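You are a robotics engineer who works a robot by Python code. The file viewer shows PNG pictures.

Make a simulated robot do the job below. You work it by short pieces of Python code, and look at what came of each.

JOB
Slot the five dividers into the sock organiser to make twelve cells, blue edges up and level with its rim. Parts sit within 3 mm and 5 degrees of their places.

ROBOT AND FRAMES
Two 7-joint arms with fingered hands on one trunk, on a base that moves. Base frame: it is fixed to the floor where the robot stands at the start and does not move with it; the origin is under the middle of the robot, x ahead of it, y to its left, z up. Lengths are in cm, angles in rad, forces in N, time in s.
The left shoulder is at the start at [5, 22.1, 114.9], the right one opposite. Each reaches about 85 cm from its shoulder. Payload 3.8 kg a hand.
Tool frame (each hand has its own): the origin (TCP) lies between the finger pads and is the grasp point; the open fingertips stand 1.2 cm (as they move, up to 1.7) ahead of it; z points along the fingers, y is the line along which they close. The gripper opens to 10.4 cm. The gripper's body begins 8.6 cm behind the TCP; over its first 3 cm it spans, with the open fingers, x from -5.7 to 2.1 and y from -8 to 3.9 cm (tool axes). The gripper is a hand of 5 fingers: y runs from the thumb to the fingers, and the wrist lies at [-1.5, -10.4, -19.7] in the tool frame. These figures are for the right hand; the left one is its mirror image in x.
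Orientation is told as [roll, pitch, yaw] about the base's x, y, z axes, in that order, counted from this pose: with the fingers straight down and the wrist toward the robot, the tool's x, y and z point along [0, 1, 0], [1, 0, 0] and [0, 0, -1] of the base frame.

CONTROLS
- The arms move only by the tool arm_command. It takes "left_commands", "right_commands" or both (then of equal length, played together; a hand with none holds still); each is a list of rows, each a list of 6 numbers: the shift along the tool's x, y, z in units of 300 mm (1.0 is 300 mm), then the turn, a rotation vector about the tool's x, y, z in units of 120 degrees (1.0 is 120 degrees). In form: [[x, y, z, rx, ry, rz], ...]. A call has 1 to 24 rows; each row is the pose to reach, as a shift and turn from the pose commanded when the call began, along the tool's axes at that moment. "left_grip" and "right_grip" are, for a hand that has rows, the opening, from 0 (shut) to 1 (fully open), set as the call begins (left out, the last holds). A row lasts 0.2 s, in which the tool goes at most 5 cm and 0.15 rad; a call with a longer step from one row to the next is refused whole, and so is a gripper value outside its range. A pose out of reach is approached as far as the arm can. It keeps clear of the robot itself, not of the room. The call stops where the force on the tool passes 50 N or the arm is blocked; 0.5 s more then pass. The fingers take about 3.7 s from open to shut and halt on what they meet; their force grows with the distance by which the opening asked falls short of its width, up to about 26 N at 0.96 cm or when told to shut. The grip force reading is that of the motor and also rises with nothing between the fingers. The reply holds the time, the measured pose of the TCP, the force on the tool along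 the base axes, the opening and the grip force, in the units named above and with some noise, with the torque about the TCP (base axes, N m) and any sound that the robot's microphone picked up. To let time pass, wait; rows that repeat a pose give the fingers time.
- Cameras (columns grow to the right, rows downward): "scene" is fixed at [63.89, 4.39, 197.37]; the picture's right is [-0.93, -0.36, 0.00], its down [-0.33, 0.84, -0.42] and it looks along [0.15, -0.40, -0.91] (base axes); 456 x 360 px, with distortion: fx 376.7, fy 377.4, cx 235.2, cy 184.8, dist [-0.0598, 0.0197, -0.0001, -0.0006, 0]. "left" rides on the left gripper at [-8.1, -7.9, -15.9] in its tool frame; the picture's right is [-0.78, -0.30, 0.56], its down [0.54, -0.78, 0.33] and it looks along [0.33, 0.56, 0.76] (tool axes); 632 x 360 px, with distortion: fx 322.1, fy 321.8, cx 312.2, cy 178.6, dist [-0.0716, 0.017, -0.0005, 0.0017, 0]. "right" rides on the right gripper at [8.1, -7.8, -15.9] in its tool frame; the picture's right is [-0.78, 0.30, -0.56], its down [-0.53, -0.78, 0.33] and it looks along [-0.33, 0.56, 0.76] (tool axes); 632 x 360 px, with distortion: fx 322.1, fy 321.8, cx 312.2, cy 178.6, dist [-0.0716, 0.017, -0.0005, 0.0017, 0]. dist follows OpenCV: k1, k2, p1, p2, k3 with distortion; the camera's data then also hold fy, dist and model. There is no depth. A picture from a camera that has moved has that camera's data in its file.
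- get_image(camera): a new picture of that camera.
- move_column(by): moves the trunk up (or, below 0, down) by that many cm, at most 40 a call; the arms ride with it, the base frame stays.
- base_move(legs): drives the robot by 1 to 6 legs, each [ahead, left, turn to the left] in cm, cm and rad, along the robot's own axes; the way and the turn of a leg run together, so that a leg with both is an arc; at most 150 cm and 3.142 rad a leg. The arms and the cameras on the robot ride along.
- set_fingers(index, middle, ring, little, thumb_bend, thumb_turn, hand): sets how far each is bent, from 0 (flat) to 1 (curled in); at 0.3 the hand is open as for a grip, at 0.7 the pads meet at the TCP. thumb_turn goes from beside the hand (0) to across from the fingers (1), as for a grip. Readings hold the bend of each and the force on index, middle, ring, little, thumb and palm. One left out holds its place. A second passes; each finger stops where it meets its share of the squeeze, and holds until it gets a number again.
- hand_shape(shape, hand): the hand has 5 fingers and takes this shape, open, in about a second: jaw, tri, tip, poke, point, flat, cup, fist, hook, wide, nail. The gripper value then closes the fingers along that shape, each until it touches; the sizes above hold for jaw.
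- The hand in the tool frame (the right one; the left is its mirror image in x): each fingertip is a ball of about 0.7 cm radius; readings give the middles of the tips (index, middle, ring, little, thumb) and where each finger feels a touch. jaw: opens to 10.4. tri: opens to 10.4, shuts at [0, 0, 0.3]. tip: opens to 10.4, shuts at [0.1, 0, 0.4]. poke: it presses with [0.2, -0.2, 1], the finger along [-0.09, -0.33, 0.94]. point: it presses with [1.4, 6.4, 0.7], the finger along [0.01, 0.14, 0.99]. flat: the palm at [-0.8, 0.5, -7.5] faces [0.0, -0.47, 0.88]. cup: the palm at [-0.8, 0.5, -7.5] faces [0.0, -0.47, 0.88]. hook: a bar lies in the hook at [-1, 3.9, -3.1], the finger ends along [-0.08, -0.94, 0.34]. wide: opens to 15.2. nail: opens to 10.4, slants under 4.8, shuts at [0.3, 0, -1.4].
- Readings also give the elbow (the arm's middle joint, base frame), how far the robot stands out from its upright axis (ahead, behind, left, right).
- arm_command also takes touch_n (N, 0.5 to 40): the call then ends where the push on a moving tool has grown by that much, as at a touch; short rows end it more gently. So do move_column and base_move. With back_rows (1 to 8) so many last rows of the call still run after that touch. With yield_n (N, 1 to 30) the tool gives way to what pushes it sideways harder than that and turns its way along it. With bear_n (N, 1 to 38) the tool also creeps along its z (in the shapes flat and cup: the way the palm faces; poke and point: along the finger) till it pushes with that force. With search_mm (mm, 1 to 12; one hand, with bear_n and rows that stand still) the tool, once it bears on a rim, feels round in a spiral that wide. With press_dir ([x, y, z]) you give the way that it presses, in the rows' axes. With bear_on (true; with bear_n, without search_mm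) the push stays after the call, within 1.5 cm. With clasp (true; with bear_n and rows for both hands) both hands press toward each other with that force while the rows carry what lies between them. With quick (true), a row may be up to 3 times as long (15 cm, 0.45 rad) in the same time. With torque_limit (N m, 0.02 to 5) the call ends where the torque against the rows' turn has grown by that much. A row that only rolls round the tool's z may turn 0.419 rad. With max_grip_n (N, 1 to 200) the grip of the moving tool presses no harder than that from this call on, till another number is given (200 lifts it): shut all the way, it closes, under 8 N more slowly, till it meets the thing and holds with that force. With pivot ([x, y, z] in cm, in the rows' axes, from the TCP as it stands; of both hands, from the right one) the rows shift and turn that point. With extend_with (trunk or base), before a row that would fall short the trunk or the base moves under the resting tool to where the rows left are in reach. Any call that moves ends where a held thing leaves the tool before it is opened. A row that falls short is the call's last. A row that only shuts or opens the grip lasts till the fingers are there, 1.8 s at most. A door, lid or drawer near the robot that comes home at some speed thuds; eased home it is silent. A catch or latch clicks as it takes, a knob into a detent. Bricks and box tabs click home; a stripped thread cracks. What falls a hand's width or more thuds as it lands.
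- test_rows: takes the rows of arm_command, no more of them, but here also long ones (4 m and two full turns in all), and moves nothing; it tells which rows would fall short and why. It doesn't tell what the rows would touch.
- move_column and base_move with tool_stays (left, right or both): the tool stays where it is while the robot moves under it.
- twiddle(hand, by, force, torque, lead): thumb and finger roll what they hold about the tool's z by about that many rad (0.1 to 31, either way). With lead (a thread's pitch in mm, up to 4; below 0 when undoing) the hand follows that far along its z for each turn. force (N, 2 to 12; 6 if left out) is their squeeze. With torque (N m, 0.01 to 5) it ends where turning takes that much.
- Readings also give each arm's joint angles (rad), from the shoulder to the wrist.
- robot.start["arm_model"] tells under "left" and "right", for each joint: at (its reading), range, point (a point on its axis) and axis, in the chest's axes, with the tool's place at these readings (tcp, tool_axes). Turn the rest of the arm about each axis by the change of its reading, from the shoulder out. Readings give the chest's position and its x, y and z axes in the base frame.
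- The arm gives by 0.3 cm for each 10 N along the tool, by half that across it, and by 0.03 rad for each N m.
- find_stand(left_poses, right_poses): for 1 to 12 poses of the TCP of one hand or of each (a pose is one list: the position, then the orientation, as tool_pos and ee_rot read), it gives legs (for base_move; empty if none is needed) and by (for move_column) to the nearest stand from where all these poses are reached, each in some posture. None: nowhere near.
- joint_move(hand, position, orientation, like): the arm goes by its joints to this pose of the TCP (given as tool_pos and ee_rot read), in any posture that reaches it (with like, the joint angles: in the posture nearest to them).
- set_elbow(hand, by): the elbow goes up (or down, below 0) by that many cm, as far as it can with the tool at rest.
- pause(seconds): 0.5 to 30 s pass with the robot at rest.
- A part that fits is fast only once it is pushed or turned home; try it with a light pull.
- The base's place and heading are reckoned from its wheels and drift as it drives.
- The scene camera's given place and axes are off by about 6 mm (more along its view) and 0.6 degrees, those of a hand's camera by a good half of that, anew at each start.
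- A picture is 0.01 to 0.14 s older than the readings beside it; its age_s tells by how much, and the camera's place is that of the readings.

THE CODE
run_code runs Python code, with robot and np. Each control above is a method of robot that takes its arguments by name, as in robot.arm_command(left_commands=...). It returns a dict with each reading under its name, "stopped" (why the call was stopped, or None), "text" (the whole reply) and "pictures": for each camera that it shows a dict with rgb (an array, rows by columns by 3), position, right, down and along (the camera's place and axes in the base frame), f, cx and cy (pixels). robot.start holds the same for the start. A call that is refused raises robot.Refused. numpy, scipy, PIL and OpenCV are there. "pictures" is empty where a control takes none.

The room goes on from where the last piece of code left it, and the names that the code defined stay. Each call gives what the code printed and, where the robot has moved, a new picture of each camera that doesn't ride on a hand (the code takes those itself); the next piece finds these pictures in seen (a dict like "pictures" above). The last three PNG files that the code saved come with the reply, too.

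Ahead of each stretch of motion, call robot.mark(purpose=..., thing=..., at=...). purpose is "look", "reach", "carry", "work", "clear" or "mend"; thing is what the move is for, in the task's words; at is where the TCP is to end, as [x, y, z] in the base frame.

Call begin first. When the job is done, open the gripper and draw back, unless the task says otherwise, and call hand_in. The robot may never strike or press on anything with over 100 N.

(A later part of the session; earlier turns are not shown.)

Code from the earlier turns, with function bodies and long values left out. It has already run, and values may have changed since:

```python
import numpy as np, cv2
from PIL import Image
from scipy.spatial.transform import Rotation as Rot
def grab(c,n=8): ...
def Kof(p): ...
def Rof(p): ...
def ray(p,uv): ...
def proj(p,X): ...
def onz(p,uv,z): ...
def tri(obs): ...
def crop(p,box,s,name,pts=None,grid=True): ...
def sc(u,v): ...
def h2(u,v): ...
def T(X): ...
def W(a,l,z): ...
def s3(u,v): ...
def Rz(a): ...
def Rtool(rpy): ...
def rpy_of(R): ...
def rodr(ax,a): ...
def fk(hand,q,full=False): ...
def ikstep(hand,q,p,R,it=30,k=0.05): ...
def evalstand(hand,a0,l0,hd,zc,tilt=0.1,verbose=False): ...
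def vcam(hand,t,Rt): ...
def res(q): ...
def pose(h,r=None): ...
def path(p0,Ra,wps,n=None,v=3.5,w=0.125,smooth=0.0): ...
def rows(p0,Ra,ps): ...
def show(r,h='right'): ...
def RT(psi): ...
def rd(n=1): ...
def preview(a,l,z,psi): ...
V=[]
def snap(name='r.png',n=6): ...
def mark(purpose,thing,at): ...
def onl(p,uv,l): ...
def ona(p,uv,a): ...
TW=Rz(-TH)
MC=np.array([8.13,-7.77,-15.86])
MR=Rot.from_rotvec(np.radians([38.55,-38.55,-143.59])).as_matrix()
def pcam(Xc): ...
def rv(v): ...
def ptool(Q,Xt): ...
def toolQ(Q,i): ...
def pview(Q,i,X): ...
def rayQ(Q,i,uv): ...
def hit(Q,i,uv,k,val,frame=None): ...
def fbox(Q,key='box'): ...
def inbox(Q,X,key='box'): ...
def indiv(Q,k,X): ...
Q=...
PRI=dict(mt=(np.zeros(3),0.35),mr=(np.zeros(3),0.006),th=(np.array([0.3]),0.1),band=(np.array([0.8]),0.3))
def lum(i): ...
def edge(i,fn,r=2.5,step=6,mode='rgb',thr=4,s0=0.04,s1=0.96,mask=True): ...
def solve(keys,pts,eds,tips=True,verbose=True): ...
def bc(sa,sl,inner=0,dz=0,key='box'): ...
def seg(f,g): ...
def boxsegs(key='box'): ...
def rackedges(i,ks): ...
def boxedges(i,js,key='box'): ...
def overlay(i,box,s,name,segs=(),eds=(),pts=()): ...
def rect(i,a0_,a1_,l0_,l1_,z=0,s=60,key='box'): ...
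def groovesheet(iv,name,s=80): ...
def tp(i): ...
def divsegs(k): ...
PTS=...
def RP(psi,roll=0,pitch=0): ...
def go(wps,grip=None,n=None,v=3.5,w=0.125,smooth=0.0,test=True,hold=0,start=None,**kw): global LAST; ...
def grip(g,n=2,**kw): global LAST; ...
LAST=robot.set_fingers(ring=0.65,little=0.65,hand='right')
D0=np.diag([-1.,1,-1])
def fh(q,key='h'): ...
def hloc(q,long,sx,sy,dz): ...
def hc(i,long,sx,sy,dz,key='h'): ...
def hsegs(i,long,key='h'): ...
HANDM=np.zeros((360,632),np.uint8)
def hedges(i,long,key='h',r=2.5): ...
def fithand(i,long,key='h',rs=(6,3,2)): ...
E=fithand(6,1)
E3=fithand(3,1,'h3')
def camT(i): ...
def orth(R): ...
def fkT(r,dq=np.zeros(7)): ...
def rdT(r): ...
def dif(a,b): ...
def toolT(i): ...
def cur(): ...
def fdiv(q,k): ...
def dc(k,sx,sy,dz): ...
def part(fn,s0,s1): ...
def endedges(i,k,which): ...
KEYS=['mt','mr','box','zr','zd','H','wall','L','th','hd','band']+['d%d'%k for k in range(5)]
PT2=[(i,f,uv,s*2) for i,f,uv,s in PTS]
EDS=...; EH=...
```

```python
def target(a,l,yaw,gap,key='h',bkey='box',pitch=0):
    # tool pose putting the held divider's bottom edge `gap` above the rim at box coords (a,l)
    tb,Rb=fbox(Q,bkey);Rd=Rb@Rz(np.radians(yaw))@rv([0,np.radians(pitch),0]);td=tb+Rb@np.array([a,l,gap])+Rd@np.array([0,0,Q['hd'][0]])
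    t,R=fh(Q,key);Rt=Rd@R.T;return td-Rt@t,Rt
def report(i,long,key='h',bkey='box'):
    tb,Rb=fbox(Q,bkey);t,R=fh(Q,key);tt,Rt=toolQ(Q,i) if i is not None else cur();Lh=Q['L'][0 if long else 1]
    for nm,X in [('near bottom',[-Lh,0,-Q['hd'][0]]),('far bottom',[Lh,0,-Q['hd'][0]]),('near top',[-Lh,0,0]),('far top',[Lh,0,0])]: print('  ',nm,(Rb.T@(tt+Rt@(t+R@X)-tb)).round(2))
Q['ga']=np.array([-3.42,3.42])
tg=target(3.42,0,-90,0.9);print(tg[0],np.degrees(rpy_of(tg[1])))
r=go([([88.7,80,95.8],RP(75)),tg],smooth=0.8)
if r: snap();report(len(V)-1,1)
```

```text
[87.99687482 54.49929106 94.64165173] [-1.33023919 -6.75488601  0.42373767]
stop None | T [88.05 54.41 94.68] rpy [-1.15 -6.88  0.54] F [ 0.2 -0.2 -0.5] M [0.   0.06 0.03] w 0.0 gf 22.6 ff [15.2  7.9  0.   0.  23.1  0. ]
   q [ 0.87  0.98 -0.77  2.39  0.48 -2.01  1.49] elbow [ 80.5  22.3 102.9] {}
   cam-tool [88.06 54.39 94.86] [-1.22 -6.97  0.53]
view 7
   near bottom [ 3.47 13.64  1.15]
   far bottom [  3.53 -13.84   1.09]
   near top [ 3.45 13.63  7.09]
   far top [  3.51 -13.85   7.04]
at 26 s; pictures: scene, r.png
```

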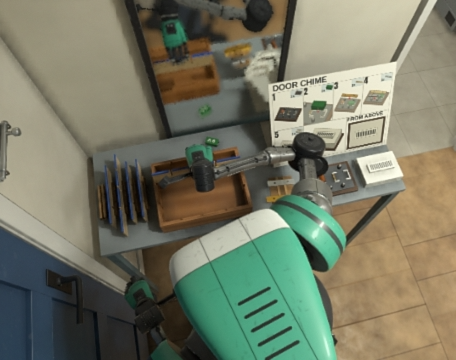

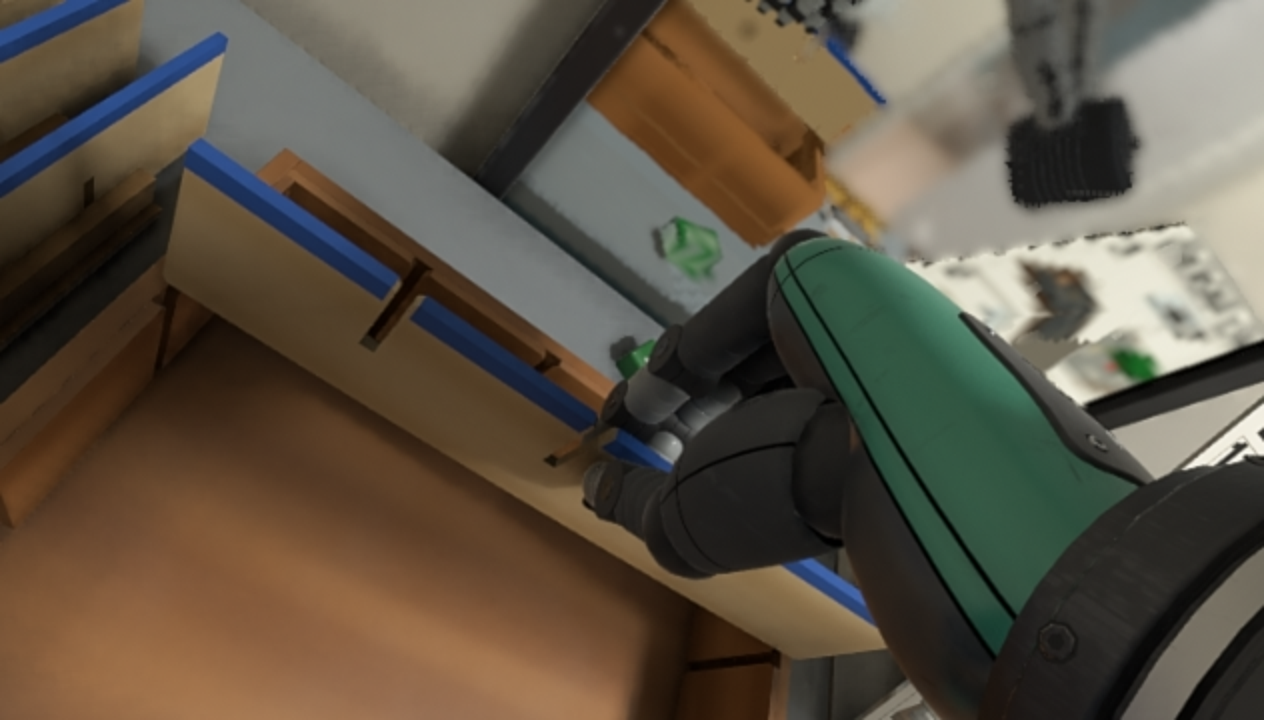

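```python
Q['gw']=np.array([0.25]);Q['gd']=np.array([0.45])
def gp(kind,j,side,w,depth,z,key='box'):
    # kind 'a': grooves for long dividers (in end walls), side=+1 left wall; kind 'l': grooves for short ones, side=+1 far wall
    def f(q):
        Hi=q['H']-q['wall'][0];ww=w*q['gw'][0]
        return inbox(q,[q['ga'][j]+ww,side*(Hi[1]+depth*q['gd'][0]),z] if kind=='a' else [side*(Hi[0]+depth*q['gd'][0]),q['gl'][j]+ww,z],key)
    return f
def gsegs(kind,j,side,key='box'):
    g=lambda *a:gp(kind,j,side,*a,key=key)
    return [seg(g(-1,0,-.5),g(-1,0,-5.5)),seg(g(1,0,-.5),g(1,0,-5.5)),seg(g(-1.7,0,0),g(-1.7,1,0)),seg(g(1.7,0,0),g(1.7,1,0)),seg(g(-1.7,1,0),g(1.7,1,0))]
def allg(key='box'): return sum([gsegs('a',j,s,key) for j in range(2) for s in(1,-1)]+[gsegs('l',j,s,key) for j in range(3) for s in(1,-1)],[])
def bright(name,g=0.65):
    a=np.array(Image.open(name)).astype(float)/255;Image.fromarray((a**g*255).astype(np.uint8)).save(name)
def pair(i,box,s,name,segs,eds=()):
    a=crop(V[i],box,s,name);b=overlay(i,box,s,name,segs=segs,eds=eds);Image.fromarray(np.hstack([a,b])).save(name);bright(name)
sg=boxsegs()+allg()+hsegs(7,1)
overlay(7,(0,0,440,360),3,'a.png',segs=sg+divsegs(4));bright('a.png')
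pair(7,(55,115,125,195),10,'b.png',sg);pair(7,(345,295,415,360),10,'c.png',sg)
```

```text
at 26 s; pictures: a.png, b.png, c.png
```

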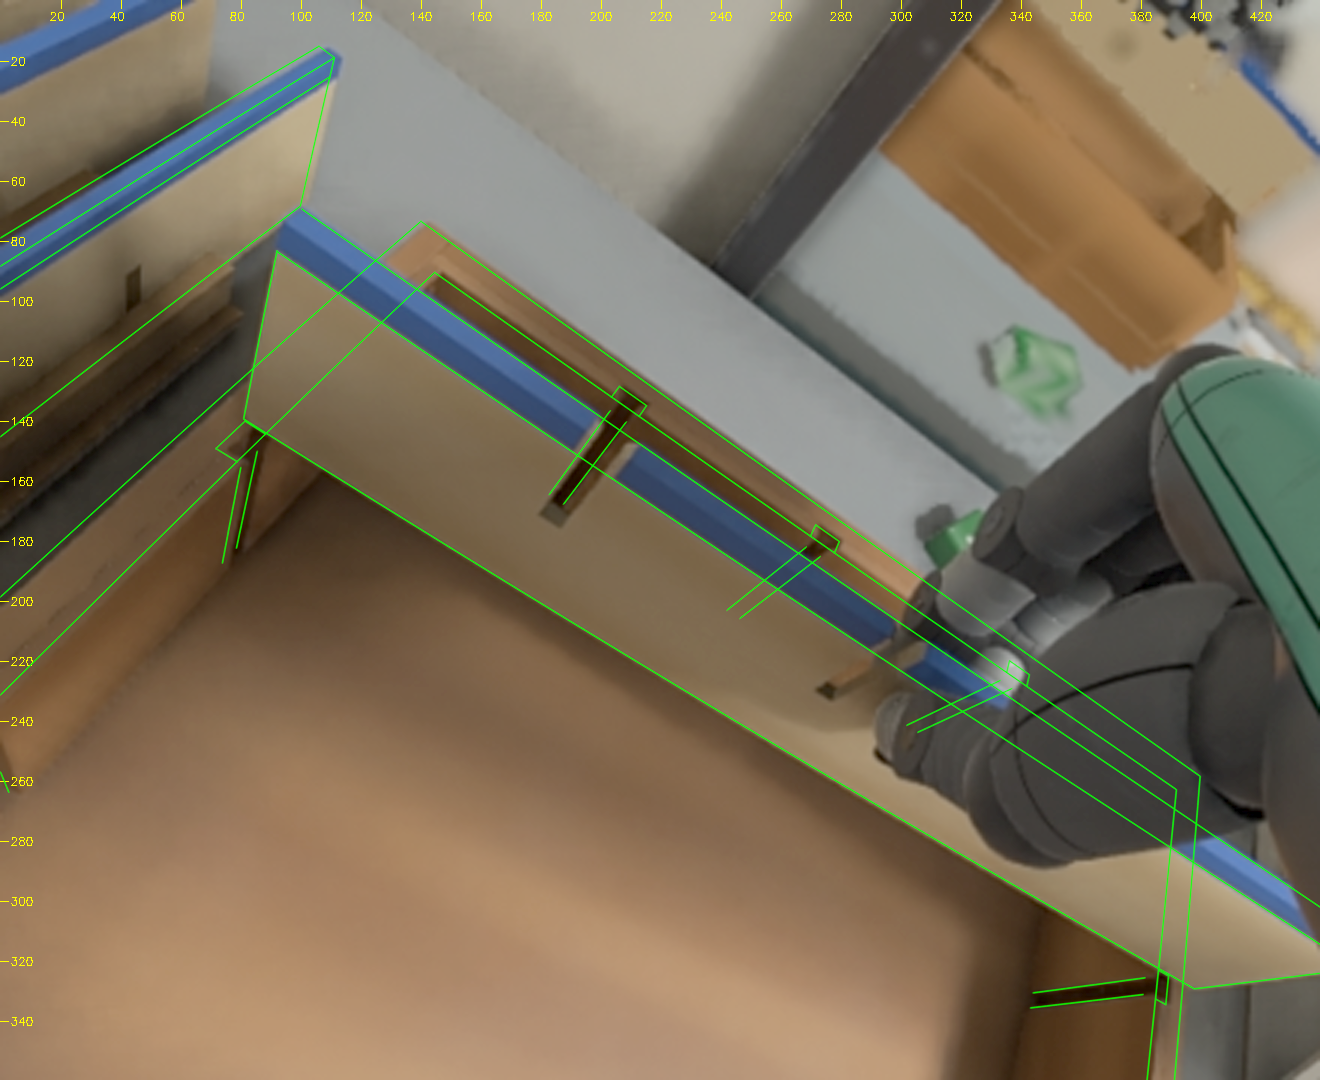

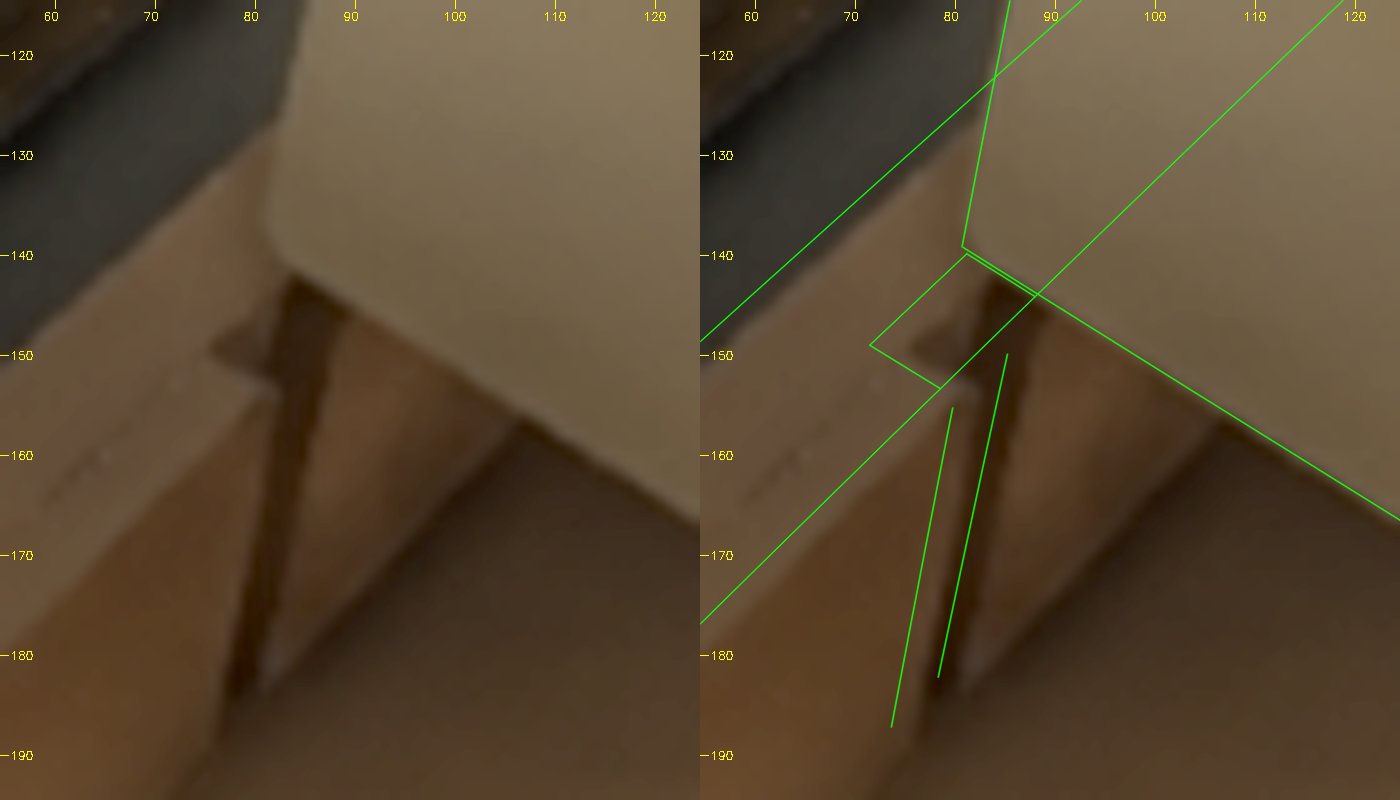

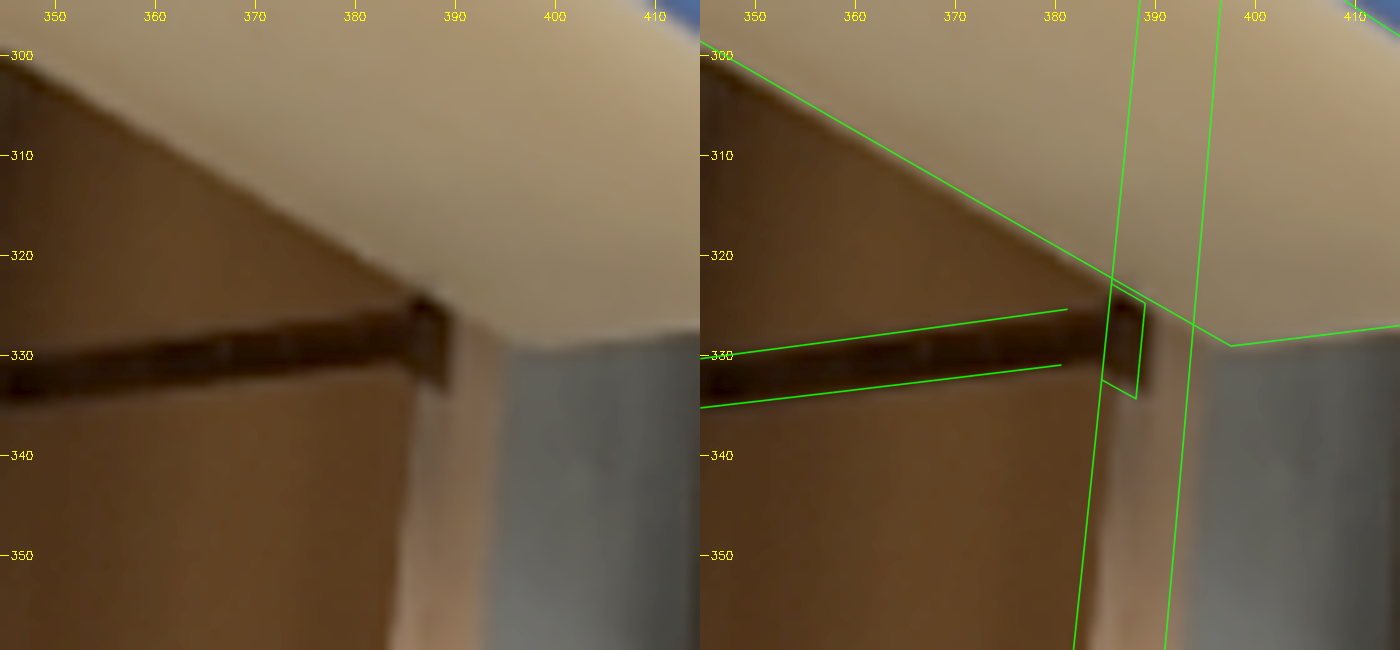

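```python
def heldmask(i,long,key='h',dil=9):
    P=np.array([hc(i,long,sx,sy,dz,key)(Q) for sx in(-1,1) for sy in(-1,1) for dz in(0,2)]);m=np.zeros((360,632),np.uint8)
    ss=np.linspace(0,1,9)
    for s0,s1 in zip(ss[:-1],ss[1:]):
        X=np.vstack([P[:4]+(P[4:]-P[:4])*s0,P[:4]+(P[4:]-P[:4])*s1]);cv2.fillConvexPoly(m,cv2.convexHull(pview(Q,i,X).astype(np.int32)),1)
    return cv2.dilate(m,np.ones((dil,dil),np.uint8))
def masked(eds,m): return [(i,fn,E[m[E[:,2].astype(int),E[:,1].astype(int)]==0],s) for i,fn,E,s in eds]
def boxedges(i,js,key='box',r=1.75,thr=2.5,step=6): return [(i,fn,edge(i,fn,r=r,step=step,thr=thr),.5) for j,fn in enumerate(boxsegs(key)) if j in js]
def gedges(i,lst,key='box',r=2): return [(i,gsegs(k,j,s,key)[w],edge(i,gsegs(k,j,s,key)[w],r=r,step=4,thr=2,s0=.05,s1=.85),.5) for k,j,s,w in lst]
Q['v7']=np.zeros(6);Q['h7']=Q['h'].copy()
P7=[(7,bc(1,1),(142.7,74.3),1),(7,dc(4,1,-1,0),(113.8,20.3),1),(7,gp('a',1,1,-1.7,1,0),(75.2,149.5),1),(7,gp('a',1,-1,-1.7,1,0),(389.3,334),1)]
VK=['v0','v1','v2','v3','v6','v7']
solve(KEYS+['h']+VK,PT2+[(a,b,c,.3) for a,b,c,d in P7],EDS+EH,verbose=False)
PRI['gw']=(np.array([.25]),.05)
for it in range(2):
    m=heldmask(7,1,'h7')
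    E7=masked(boxedges(7,[1,2,3,5,6,7],r=2.5)+rackedges(7,[4])+endedges(7,4,'f')+gedges(7,[('a',1,1,1),('a',1,-1,0),('a',1,-1,1)]),m)
    EG=gedges(0,[('a',0,1,0),('a',0,1,1),('a',1,1,0),('a',1,1,1)],r=1.5)
    EH7=hedges(7,1,'h7',2)
    solve(KEYS+['h','h7','ga','gw']+VK,PT2+P7[:2],EDS+EH+E7+EH7+EG,verbose=it==1)
print(np.degrees(Q['h7'][3:]));report(7,1,'h7')
overlay(7,(0,0,460,360),3,'a.png',eds=E7+EH7);bright('a.png')
sg=boxsegs()+allg()+hsegs(7,1,'h7');pair(7,(55,115,125,195),10,'b.png',sg);pair(7,(345,295,415,360),10,'c.png',sg)
```

```text
cost 79.0 n 1564
  mt [-0.0796 -0.4801 -0.241 ] +- [0.033 0.033 0.044]
  mr [ 0.0016 -0.0026 -0.0022] +- [0.001 0.001 0.001]
  box [84.6491 54.256  -0.0157] +- [0.031 0.023 0.001]
  zr [89.1232] +- [0.055]
  zd [88.9575] +- [0.07]
  H [11.0506 14.5522] +- [0.016 0.019]
  wall [1.0942] +- [0.005]
  L [13.7125 10.2679] +- [0.042 0.03 ]
  th [0.4388] +- [0.009]
  hd [5.9405] +- [0.043]
  band [0.6726] +- [0.015]
  d0 [88.8515 86.9807 -0.0157  0.0009] +- [0.044 0.039 0.001 0.003]
  d1 [88.809  83.6056 -0.016   0.0058] +- [0.042 0.033 0.001 0.011]
  d2 [88.741  80.2171 -0.0147  0.0009] +- [0.052 0.035 0.002 0.009]
  d3 [88.7627 76.8544 -0.0157 -0.0907] +- [0.109 0.047 0.003 0.105]
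  d4 [88.6804 73.4254 -0.016  -0.0056] +- [0.044 0.03  0.002 0.006]
  h [-0.1757  0.1536 -1.3001  0.1179  0.0212  0.0219] +- [0.074 0.051 0.083 0.005 0.005 0.003]
  h7 [ 0.1227  0.0529 -1.5192  0.1179  0.0194  0.0243] +- [0.073 0.049 0.081 0.005 0.005 0.003]
  ga [-3.3985  3.3716] +- [0.023 0.017]
  gw [0.2475] +- [0.009]
  v0 [ 0.0319 -0.0098  0.0025  0.     -0.0005 -0.0005] +- [0.025 0.028 0.026 0.001 0.001 0.001]
  v1 [-0.0125  0.023   0.0264  0.0005  0.0003  0.0005] +- [0.02  0.024 0.022 0.001 0.001 0.001]
  v2 [-0.0032 -0.0046  0.0112 -0.     -0.0001  0.0005] +- [0.02  0.018 0.024 0.001 0.001 0.001]
  v3 [-0.0039  0.0035 -0.0098 -0.0001  0.0001 -0.0005] +- [0.02  0.019 0.023 0.001 0.001 0.001]
  v6 [ 0.0194 -0.0161 -0.0059 -0.0001 -0.0002 -0.0002] +- [0.023 0.019 0.029 0.001 0.001 0.001]
  v7 [-0.0317  0.004  -0.0243  0.0003  0.0003  0.0002] +- [0.025 0.029 0.023 0.001 0.001 0.001]
[6.75775274 1.11006469 1.3940079 ]
   near bottom [ 3.27 14.05  1.28]
   far bottom [  3.25 -13.37   1.28]
   near top [ 3.25 14.05  7.22]
   far top [  3.23 -13.37   7.22]
at 26 s; pictures: a.png, b.png, c.png
```

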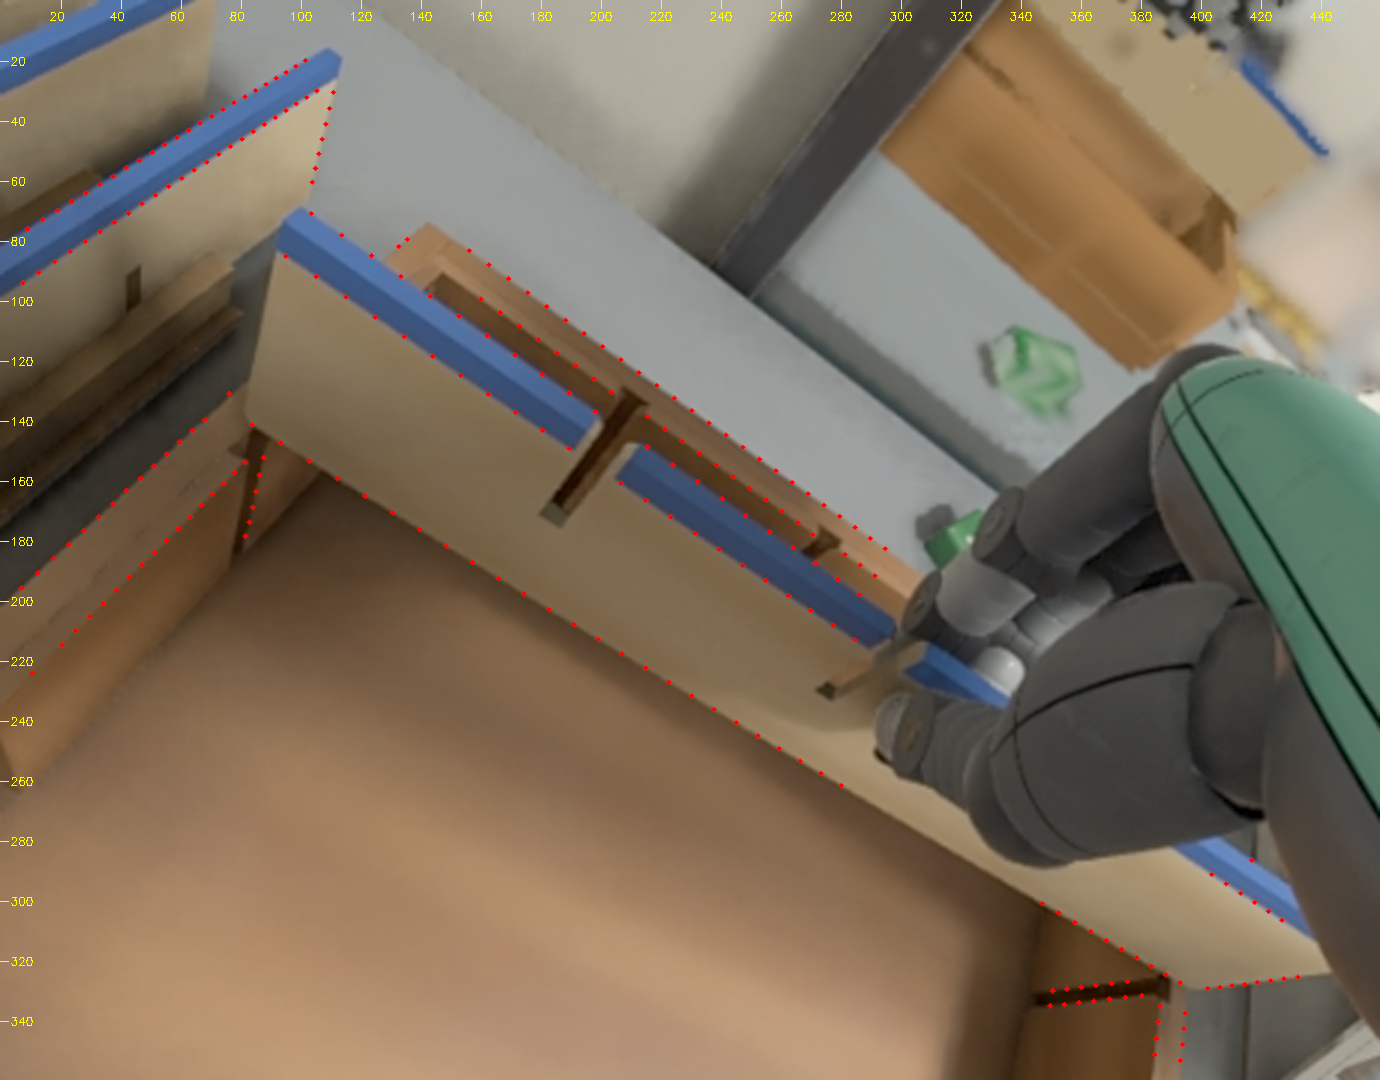

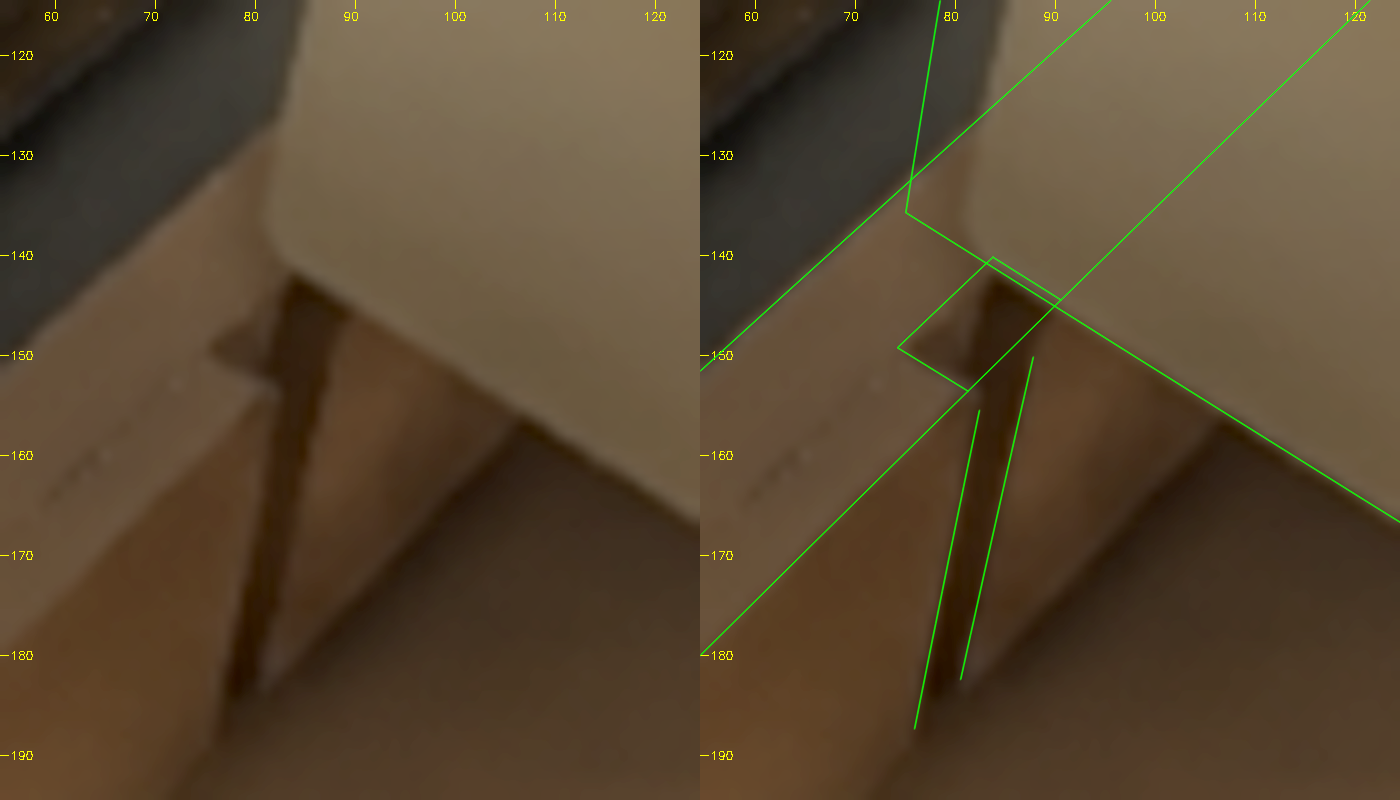

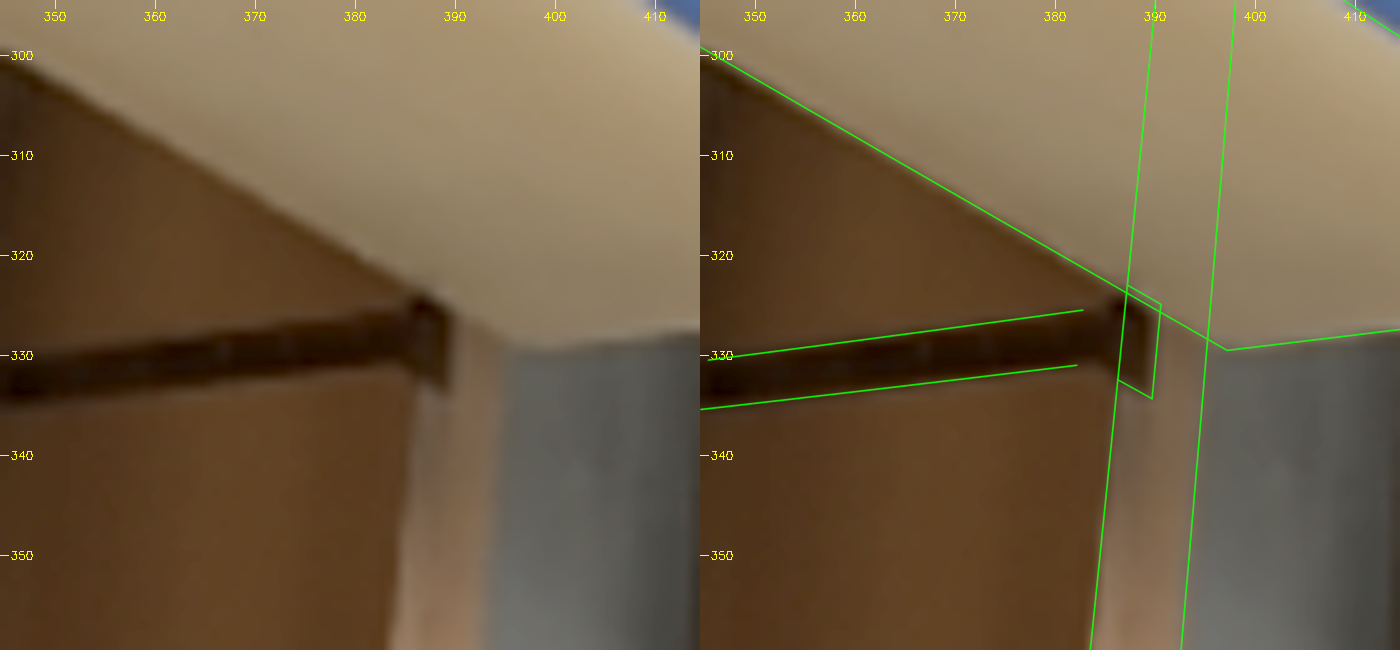

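```python
Q['gd']=np.array([0.4]);Q['h7']=Q['h'].copy();Q['ov']=np.array([0.3])
def Lh(q,long): return q['H'][1 if long else 0]-q['wall'][0]+q['ov'][0]
def hloc(q,long,sx,sy,dz): return np.array([sx*Lh(q,long),sy*(q['th'][0]/2 if dz<2 else 0.2),{0:0,1:-q['band'][0],2:-q['hd'][0],3:-q['band'][0]}[dz]])
KEYS=['mt','mr','box','zr','zd','H','wall','ov','th','hd','band']+['d%d'%k for k in range(5)]
for it in range(2):
    EH7=hedges(7,1,'h7',2.5)
    solve(KEYS+['h','h7','ga','gw']+VK,PT2+P7[:2],EDS+EH+E7+EH7+EG,verbose=it==1)
Q['L']=np.array([Lh(Q,1),Lh(Q,0)]);print(Q['L'],[len(e[2]) for e in EH7])
print(np.degrees(Q['h7'][3:]));report(7,1,'h7')
sg=boxsegs()+allg()+hsegs(7,1,'h7');pair(7,(55,115,125,195),10,'b.png',sg)
```

```text
cost 82.5 n 1570
  mt [-0.0706 -0.4832 -0.2428] +- [0.033 0.032 0.044]
  mr [ 0.0017 -0.0028 -0.0019] +- [0.001 0.001 0.001]
  box [84.646  54.2609 -0.0154] +- [0.031 0.023 0.001]
  zr [89.1219] +- [0.051]
  zd [88.9687] +- [0.057]
  H [11.0533 14.5471] +- [0.016 0.018]
  wall [1.0937] +- [0.005]
  ov [0.2777] +- [0.023]
  th [0.4353] +- [0.01]
  hd [5.9569] +- [0.038]
  band [0.6803] +- [0.016]
  d0 [88.8631 86.9774 -0.0154  0.0021] +- [0.034 0.031 0.001 0.003]
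  d1 [88.7808 83.6034 -0.0158  0.0027] +- [0.035 0.029 0.001 0.011]
  d2 [88.7522 80.2124 -0.0144  0.0028] +- [0.043 0.031 0.002 0.009]
  d3 [88.7538 76.8464 -0.0154 -0.0758] +- [0.107 0.042 0.003 0.095]
  d4 [88.6566 73.4226 -0.0163 -0.0075] +- [0.04  0.027 0.002 0.006]
  h [-0.1775  0.1631 -1.2885  0.1175  0.0207  0.022 ] +- [0.069 0.044 0.072 0.005 0.005 0.003]
  h7 [-0.1758  0.1634 -1.3108  0.1238  0.022   0.0227] +- [0.053 0.043 0.07  0.005 0.004 0.003]
  ga [-3.3994  3.3729] +- [0.023 0.017]
  gw [0.2475] +- [0.009]
  v0 [ 0.0301 -0.0017 -0.0005  0.     -0.0005 -0.0005] +- [0.025 0.027 0.026 0.001 0.001 0.001]
  v1 [-0.0163  0.0212  0.0293  0.0005  0.0003  0.0004] +- [0.02  0.024 0.022 0.001 0.001 0.001]
  v2 [-0.0043 -0.0061  0.0143  0.     -0.0002  0.0004] +- [0.02  0.018 0.023 0.001 0.001 0.001]
  v3 [-0.0026  0.0008 -0.0035 -0.0001  0.     -0.0005] +- [0.02  0.019 0.023 0.001 0.001 0.001]
  v6 [ 0.0199 -0.0171 -0.0062 -0.0001 -0.0002 -0.0002] +- [0.023 0.018 0.029 0.001 0.001 0.001]
  v7 [-0.0268  0.0029 -0.0334  0.0003  0.0003  0.0004] +- [0.025 0.029 0.022 0.001 0.001 0.001]
[13.73116908 10.23741248] [21, 27, 34, 11, 8]
[7.0942806  1.25988012 1.30098629]
   near bottom [ 3.36 13.78  1.11]
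   far bottom [  3.39 -13.68   1.04]
   near top [ 3.37 13.76  7.06]
   far top [  3.4 -13.7   7. ]
at 26 s; pictures: b.png
```

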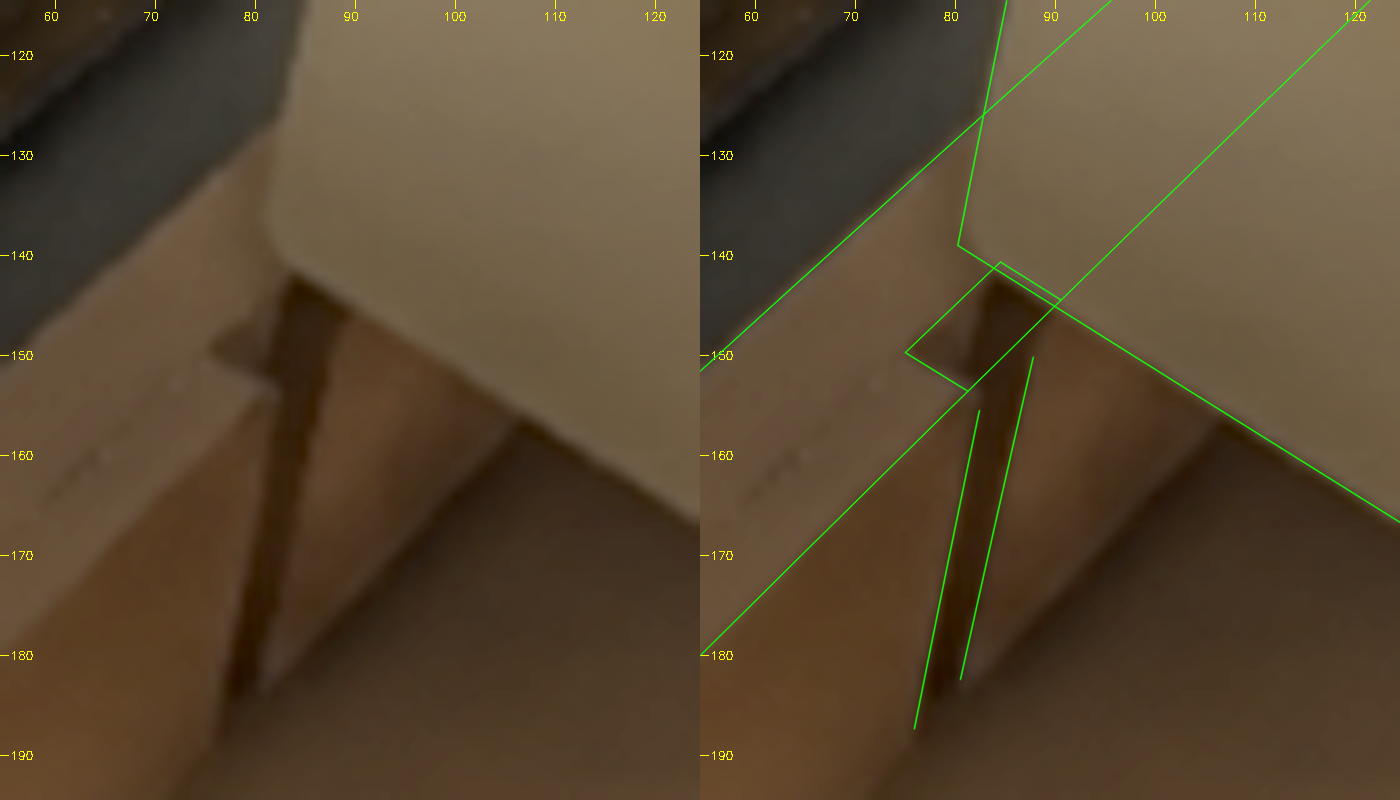

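```python
def rel(d,rot=(0,0,0),**kw):
    t,R=cur();return go([(t+np.array(d,float),rv(np.radians(rot))@R)],**kw)
def check(long,prev,gl=(),js=range(8),bkey='box',pics=True,rs=(3,2),inside=False):
    i=len(V)-1;k='h%d'%i;Q[k]=Q[prev].copy();Q['v%d'%i]=np.zeros(6)
    for r in rs:
        EHh=hedges(i,long,k,r);solve([k],[],EHh,verbose=False)
    for r in rs:
        Eb=masked(boxedges(i,js,key=bkey,r=r)+gedges(i,gl,key=bkey,r=min(r,2)),heldmask(i,long,k));solve(['v%d'%i],[],Eb,verbose=False)
    print('  h',Q[k][:3].round(2),np.degrees(Q[k][3:]).round(2),[len(e[2]) for e in EHh],'v',Q['v%d'%i][:3].round(2),np.degrees(Q['v%d'%i][3:]).round(2));report(i,long,k,bkey)
    if pics:
        sg=boxsegs(bkey)+allg(bkey)+hsegs(i,long,k)
        for nm,sx in (('b.png',-1),('c.png',1)):
            u,v=pview(Q,i,hc(i,long,sx,-1,2,k)(Q)).astype(int);v=min(v,330);pair(i,(max(u-35,0),v-30,u+35,v+30),9,nm,sg)
    return k,EHh,Eb
rel([0,-0.1,-1.9],v=0.3,touch_n=2);snap()
GL=[('a',1,1,1),('a',1,-1,0),('a',1,-1,1)]
k,_,_=check(1,'h7',GL,[1,2,3,5,6,7])
```

```text
stop None | T [87.88 54.29 92.92] rpy [-1.26 -6.93  0.54] F [ 0.2 -0.5 -0.7] M [-0.01  0.01  0.02] w 0.0 gf 23.7 ff [15.2  7.9  0.1  0.  23.1  0. ]
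   q [ 0.82  1.   -0.79  2.38  0.44 -1.96  1.51] elbow [ 80.3  22.  102.7] {}
   cam-tool [87.96 54.28 92.92] [-1.25 -6.84  0.51]
view 8
  h [-0.18  0.17 -1.3 ] [7.17 1.28 1.33] [21, 27, 34, 10, 8] v [0.03 0.05 0.09] [ 0.03 -0.04  0.02]
   near bottom [ 3.32 13.72 -0.73]
   far bottom [  3.33 -13.74  -0.79]
   near top [ 3.35 13.71  5.23]
   far top [  3.36 -13.75   5.16]
at 28 s; pictures: scene, r.png, b.png, c.png
```

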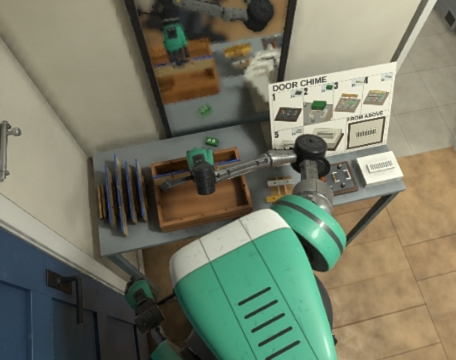

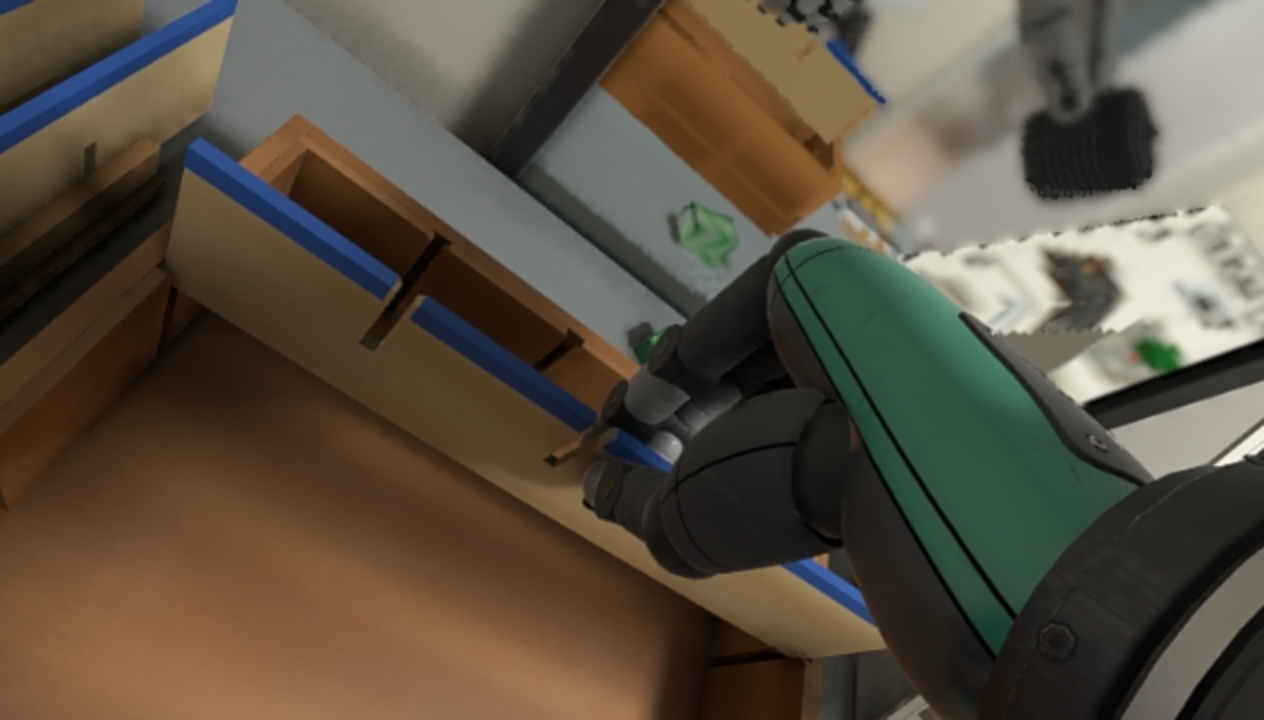

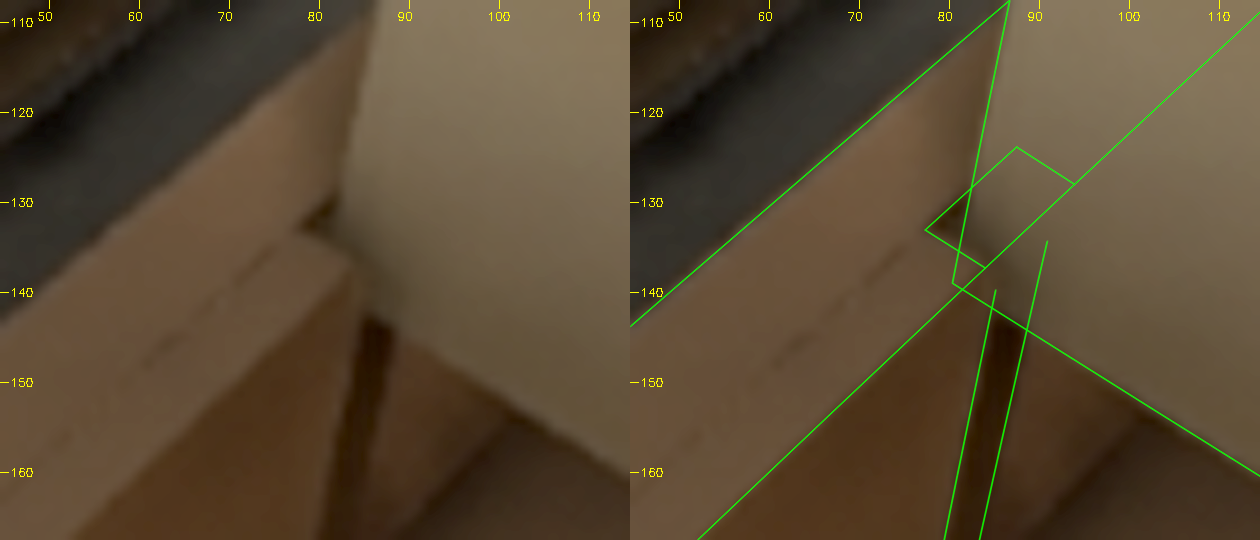

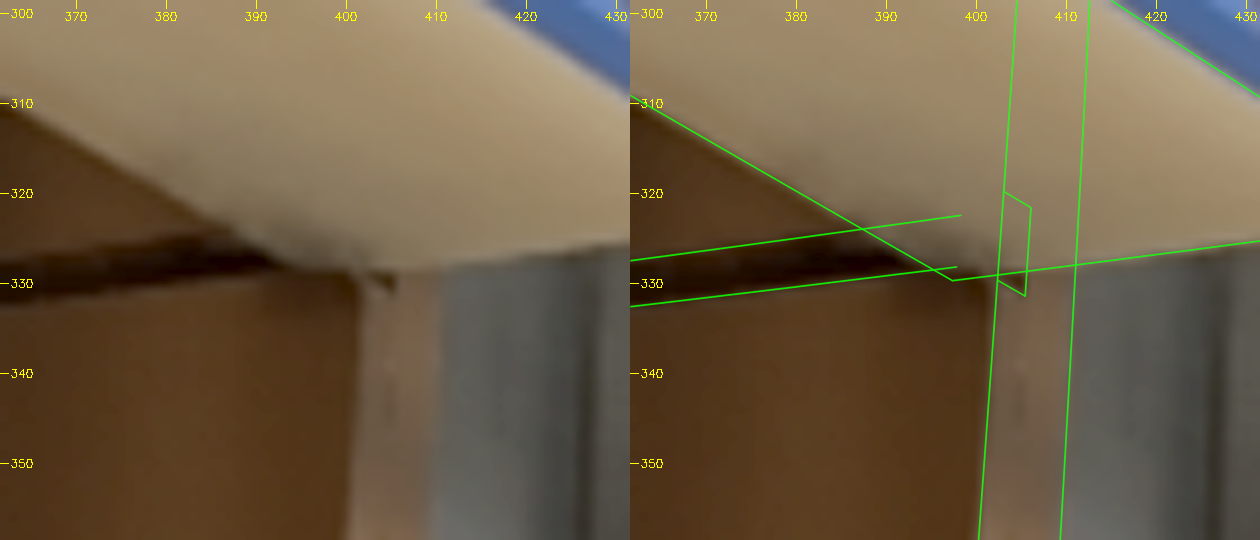

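```python
t,R=cur();ps=[(t+np.array([0.04,0,-d]),R) for d in [.3,.8,1.3,1.8,2.3,2.8,3.3,3.8,4.3,4.7,5.0,5.2,5.35,5.5]]
LAST=robot.arm_command(right_commands=rows(t,R,ps),touch_n=5);show(LAST);print(cur()[0]);snap();report(None,1,'h8')
```

```text
stop stopped in row 14 (right hand): the force on the tool changed by as much as was asked; the commanded pose now lies on the row's line, as far along as the tool got | T [87.95 54.36 87.8 ] rpy [-1.26 -6.93  0.54] F [-0.4 -0.1  0.1] M [ 0.01 -0.03 -0.02] w 0.0 gf 23.9 ff [15.4  8.4  0.   0.  23.6  0. ]
   q [ 0.72  1.   -0.86  2.34  0.32 -1.86  1.56] elbow [ 79.2  20.6 101.4] {}
[87.92288658 54.29123497 87.76390294]
view 9
   near bottom [ 3.23 13.67 -5.98]
   far bottom [  3.29 -13.79  -6.02]
   near top [ 3.27 13.67 -0.02]
   far top [  3.32 -13.8   -0.06]
at 31 s; pictures: scene, r.png
```

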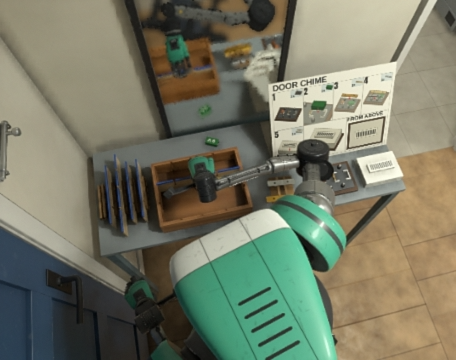

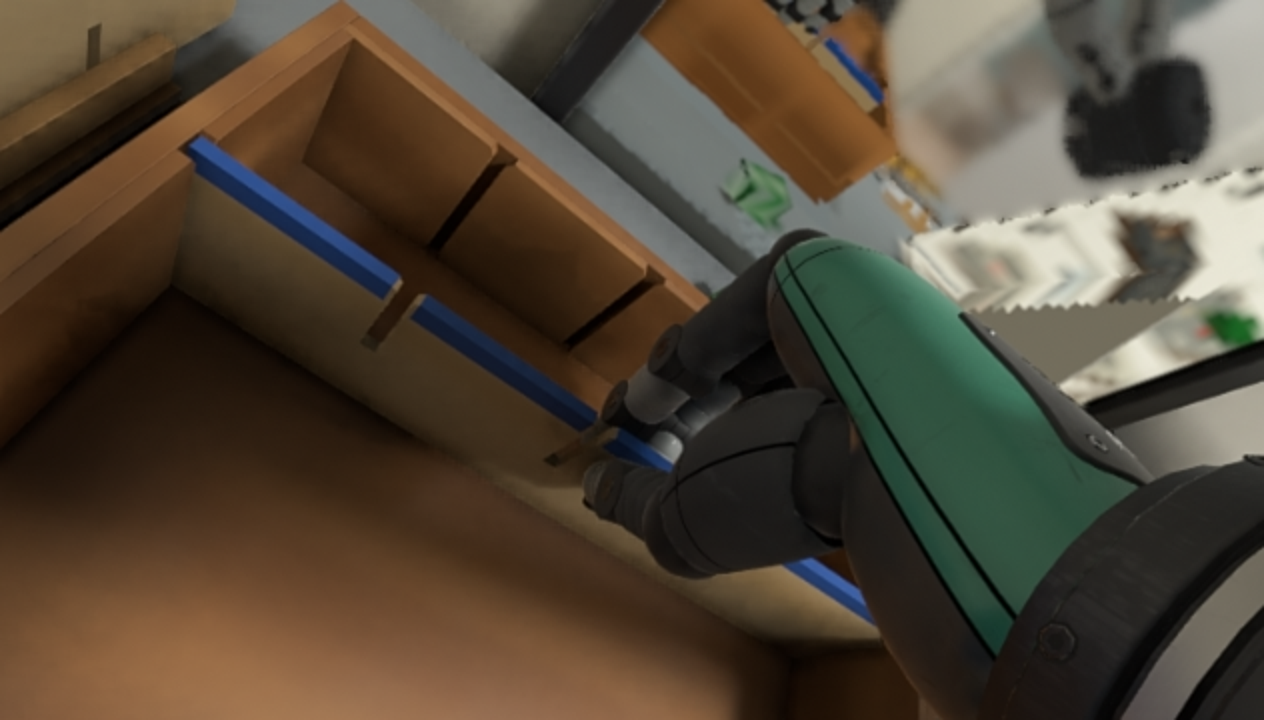

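```python
def release(up=3.6,g=0.125):
    global LAST
    t,R=cur();ps=[(t+np.array([0,0,d]),R) for d in [0,0,0.1,0.7,1.7,2.8,up]]
    LAST=robot.arm_command(right_commands=rows(t,R,ps),right_grip=g);show(LAST);print(LAST['right_shape'],LAST['right_fingertips'])
def WT(t): return W(*t)
mark('clear','first long divider',WT(cur()[0]+[0,0,3.6]));release();snap('a.png')
mark('reach','second long divider',W(88.3,80.25,87.65))
go([([88.2,68,93],RP(50,0,-2)),([88.3,80.25,91.3],RP(89.15))],smooth=2);snap()
overlay(len(V)-1,(0,60,460,360),3,'r.png',segs=divsegs(2)+divsegs(1)+divsegs(3));
```

```text
stop None | T [87.95 54.46 91.25] rpy [-1.2  -6.82  0.6 ] F [ 0.1 -0.4 -0.2] M [ 0.03 -0.03  0.  ] w 1.47 gf 0.0 ff [0.  0.  0.1 0.  0.1 0. ]
   q [ 0.77  1.   -0.8   2.37  0.39 -1.93  1.52] elbow [ 79.4  21.3 101.9] {}
jaw [[0.54, 1.39, 0.33], [-1.14, 1.3, 0.37], [-2.8, 1.42, 0.18], [-4.32, 1.61, -1.17], [0.0, -1.51, 0.29]]
view 10
stop None | T [88.33 80.14 91.43] rpy [-0.29  0.11 88.95] F [0.  0.2 0.3] M [-0.04 -0.02  0.01] w 1.47 gf 0.1 ff [0.  0.1 0.  0.  0.  0.1]
   q [ 1.19  0.46 -0.91  1.43  1.13 -1.23 -0.16] elbow [ 81.7  38.9 102.9] {}
   cam-tool [88.33 80.28 91.47] [-0.2   0.09 88.99]
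view 11
at 37 s; pictures: scene, a.png, r.png
```

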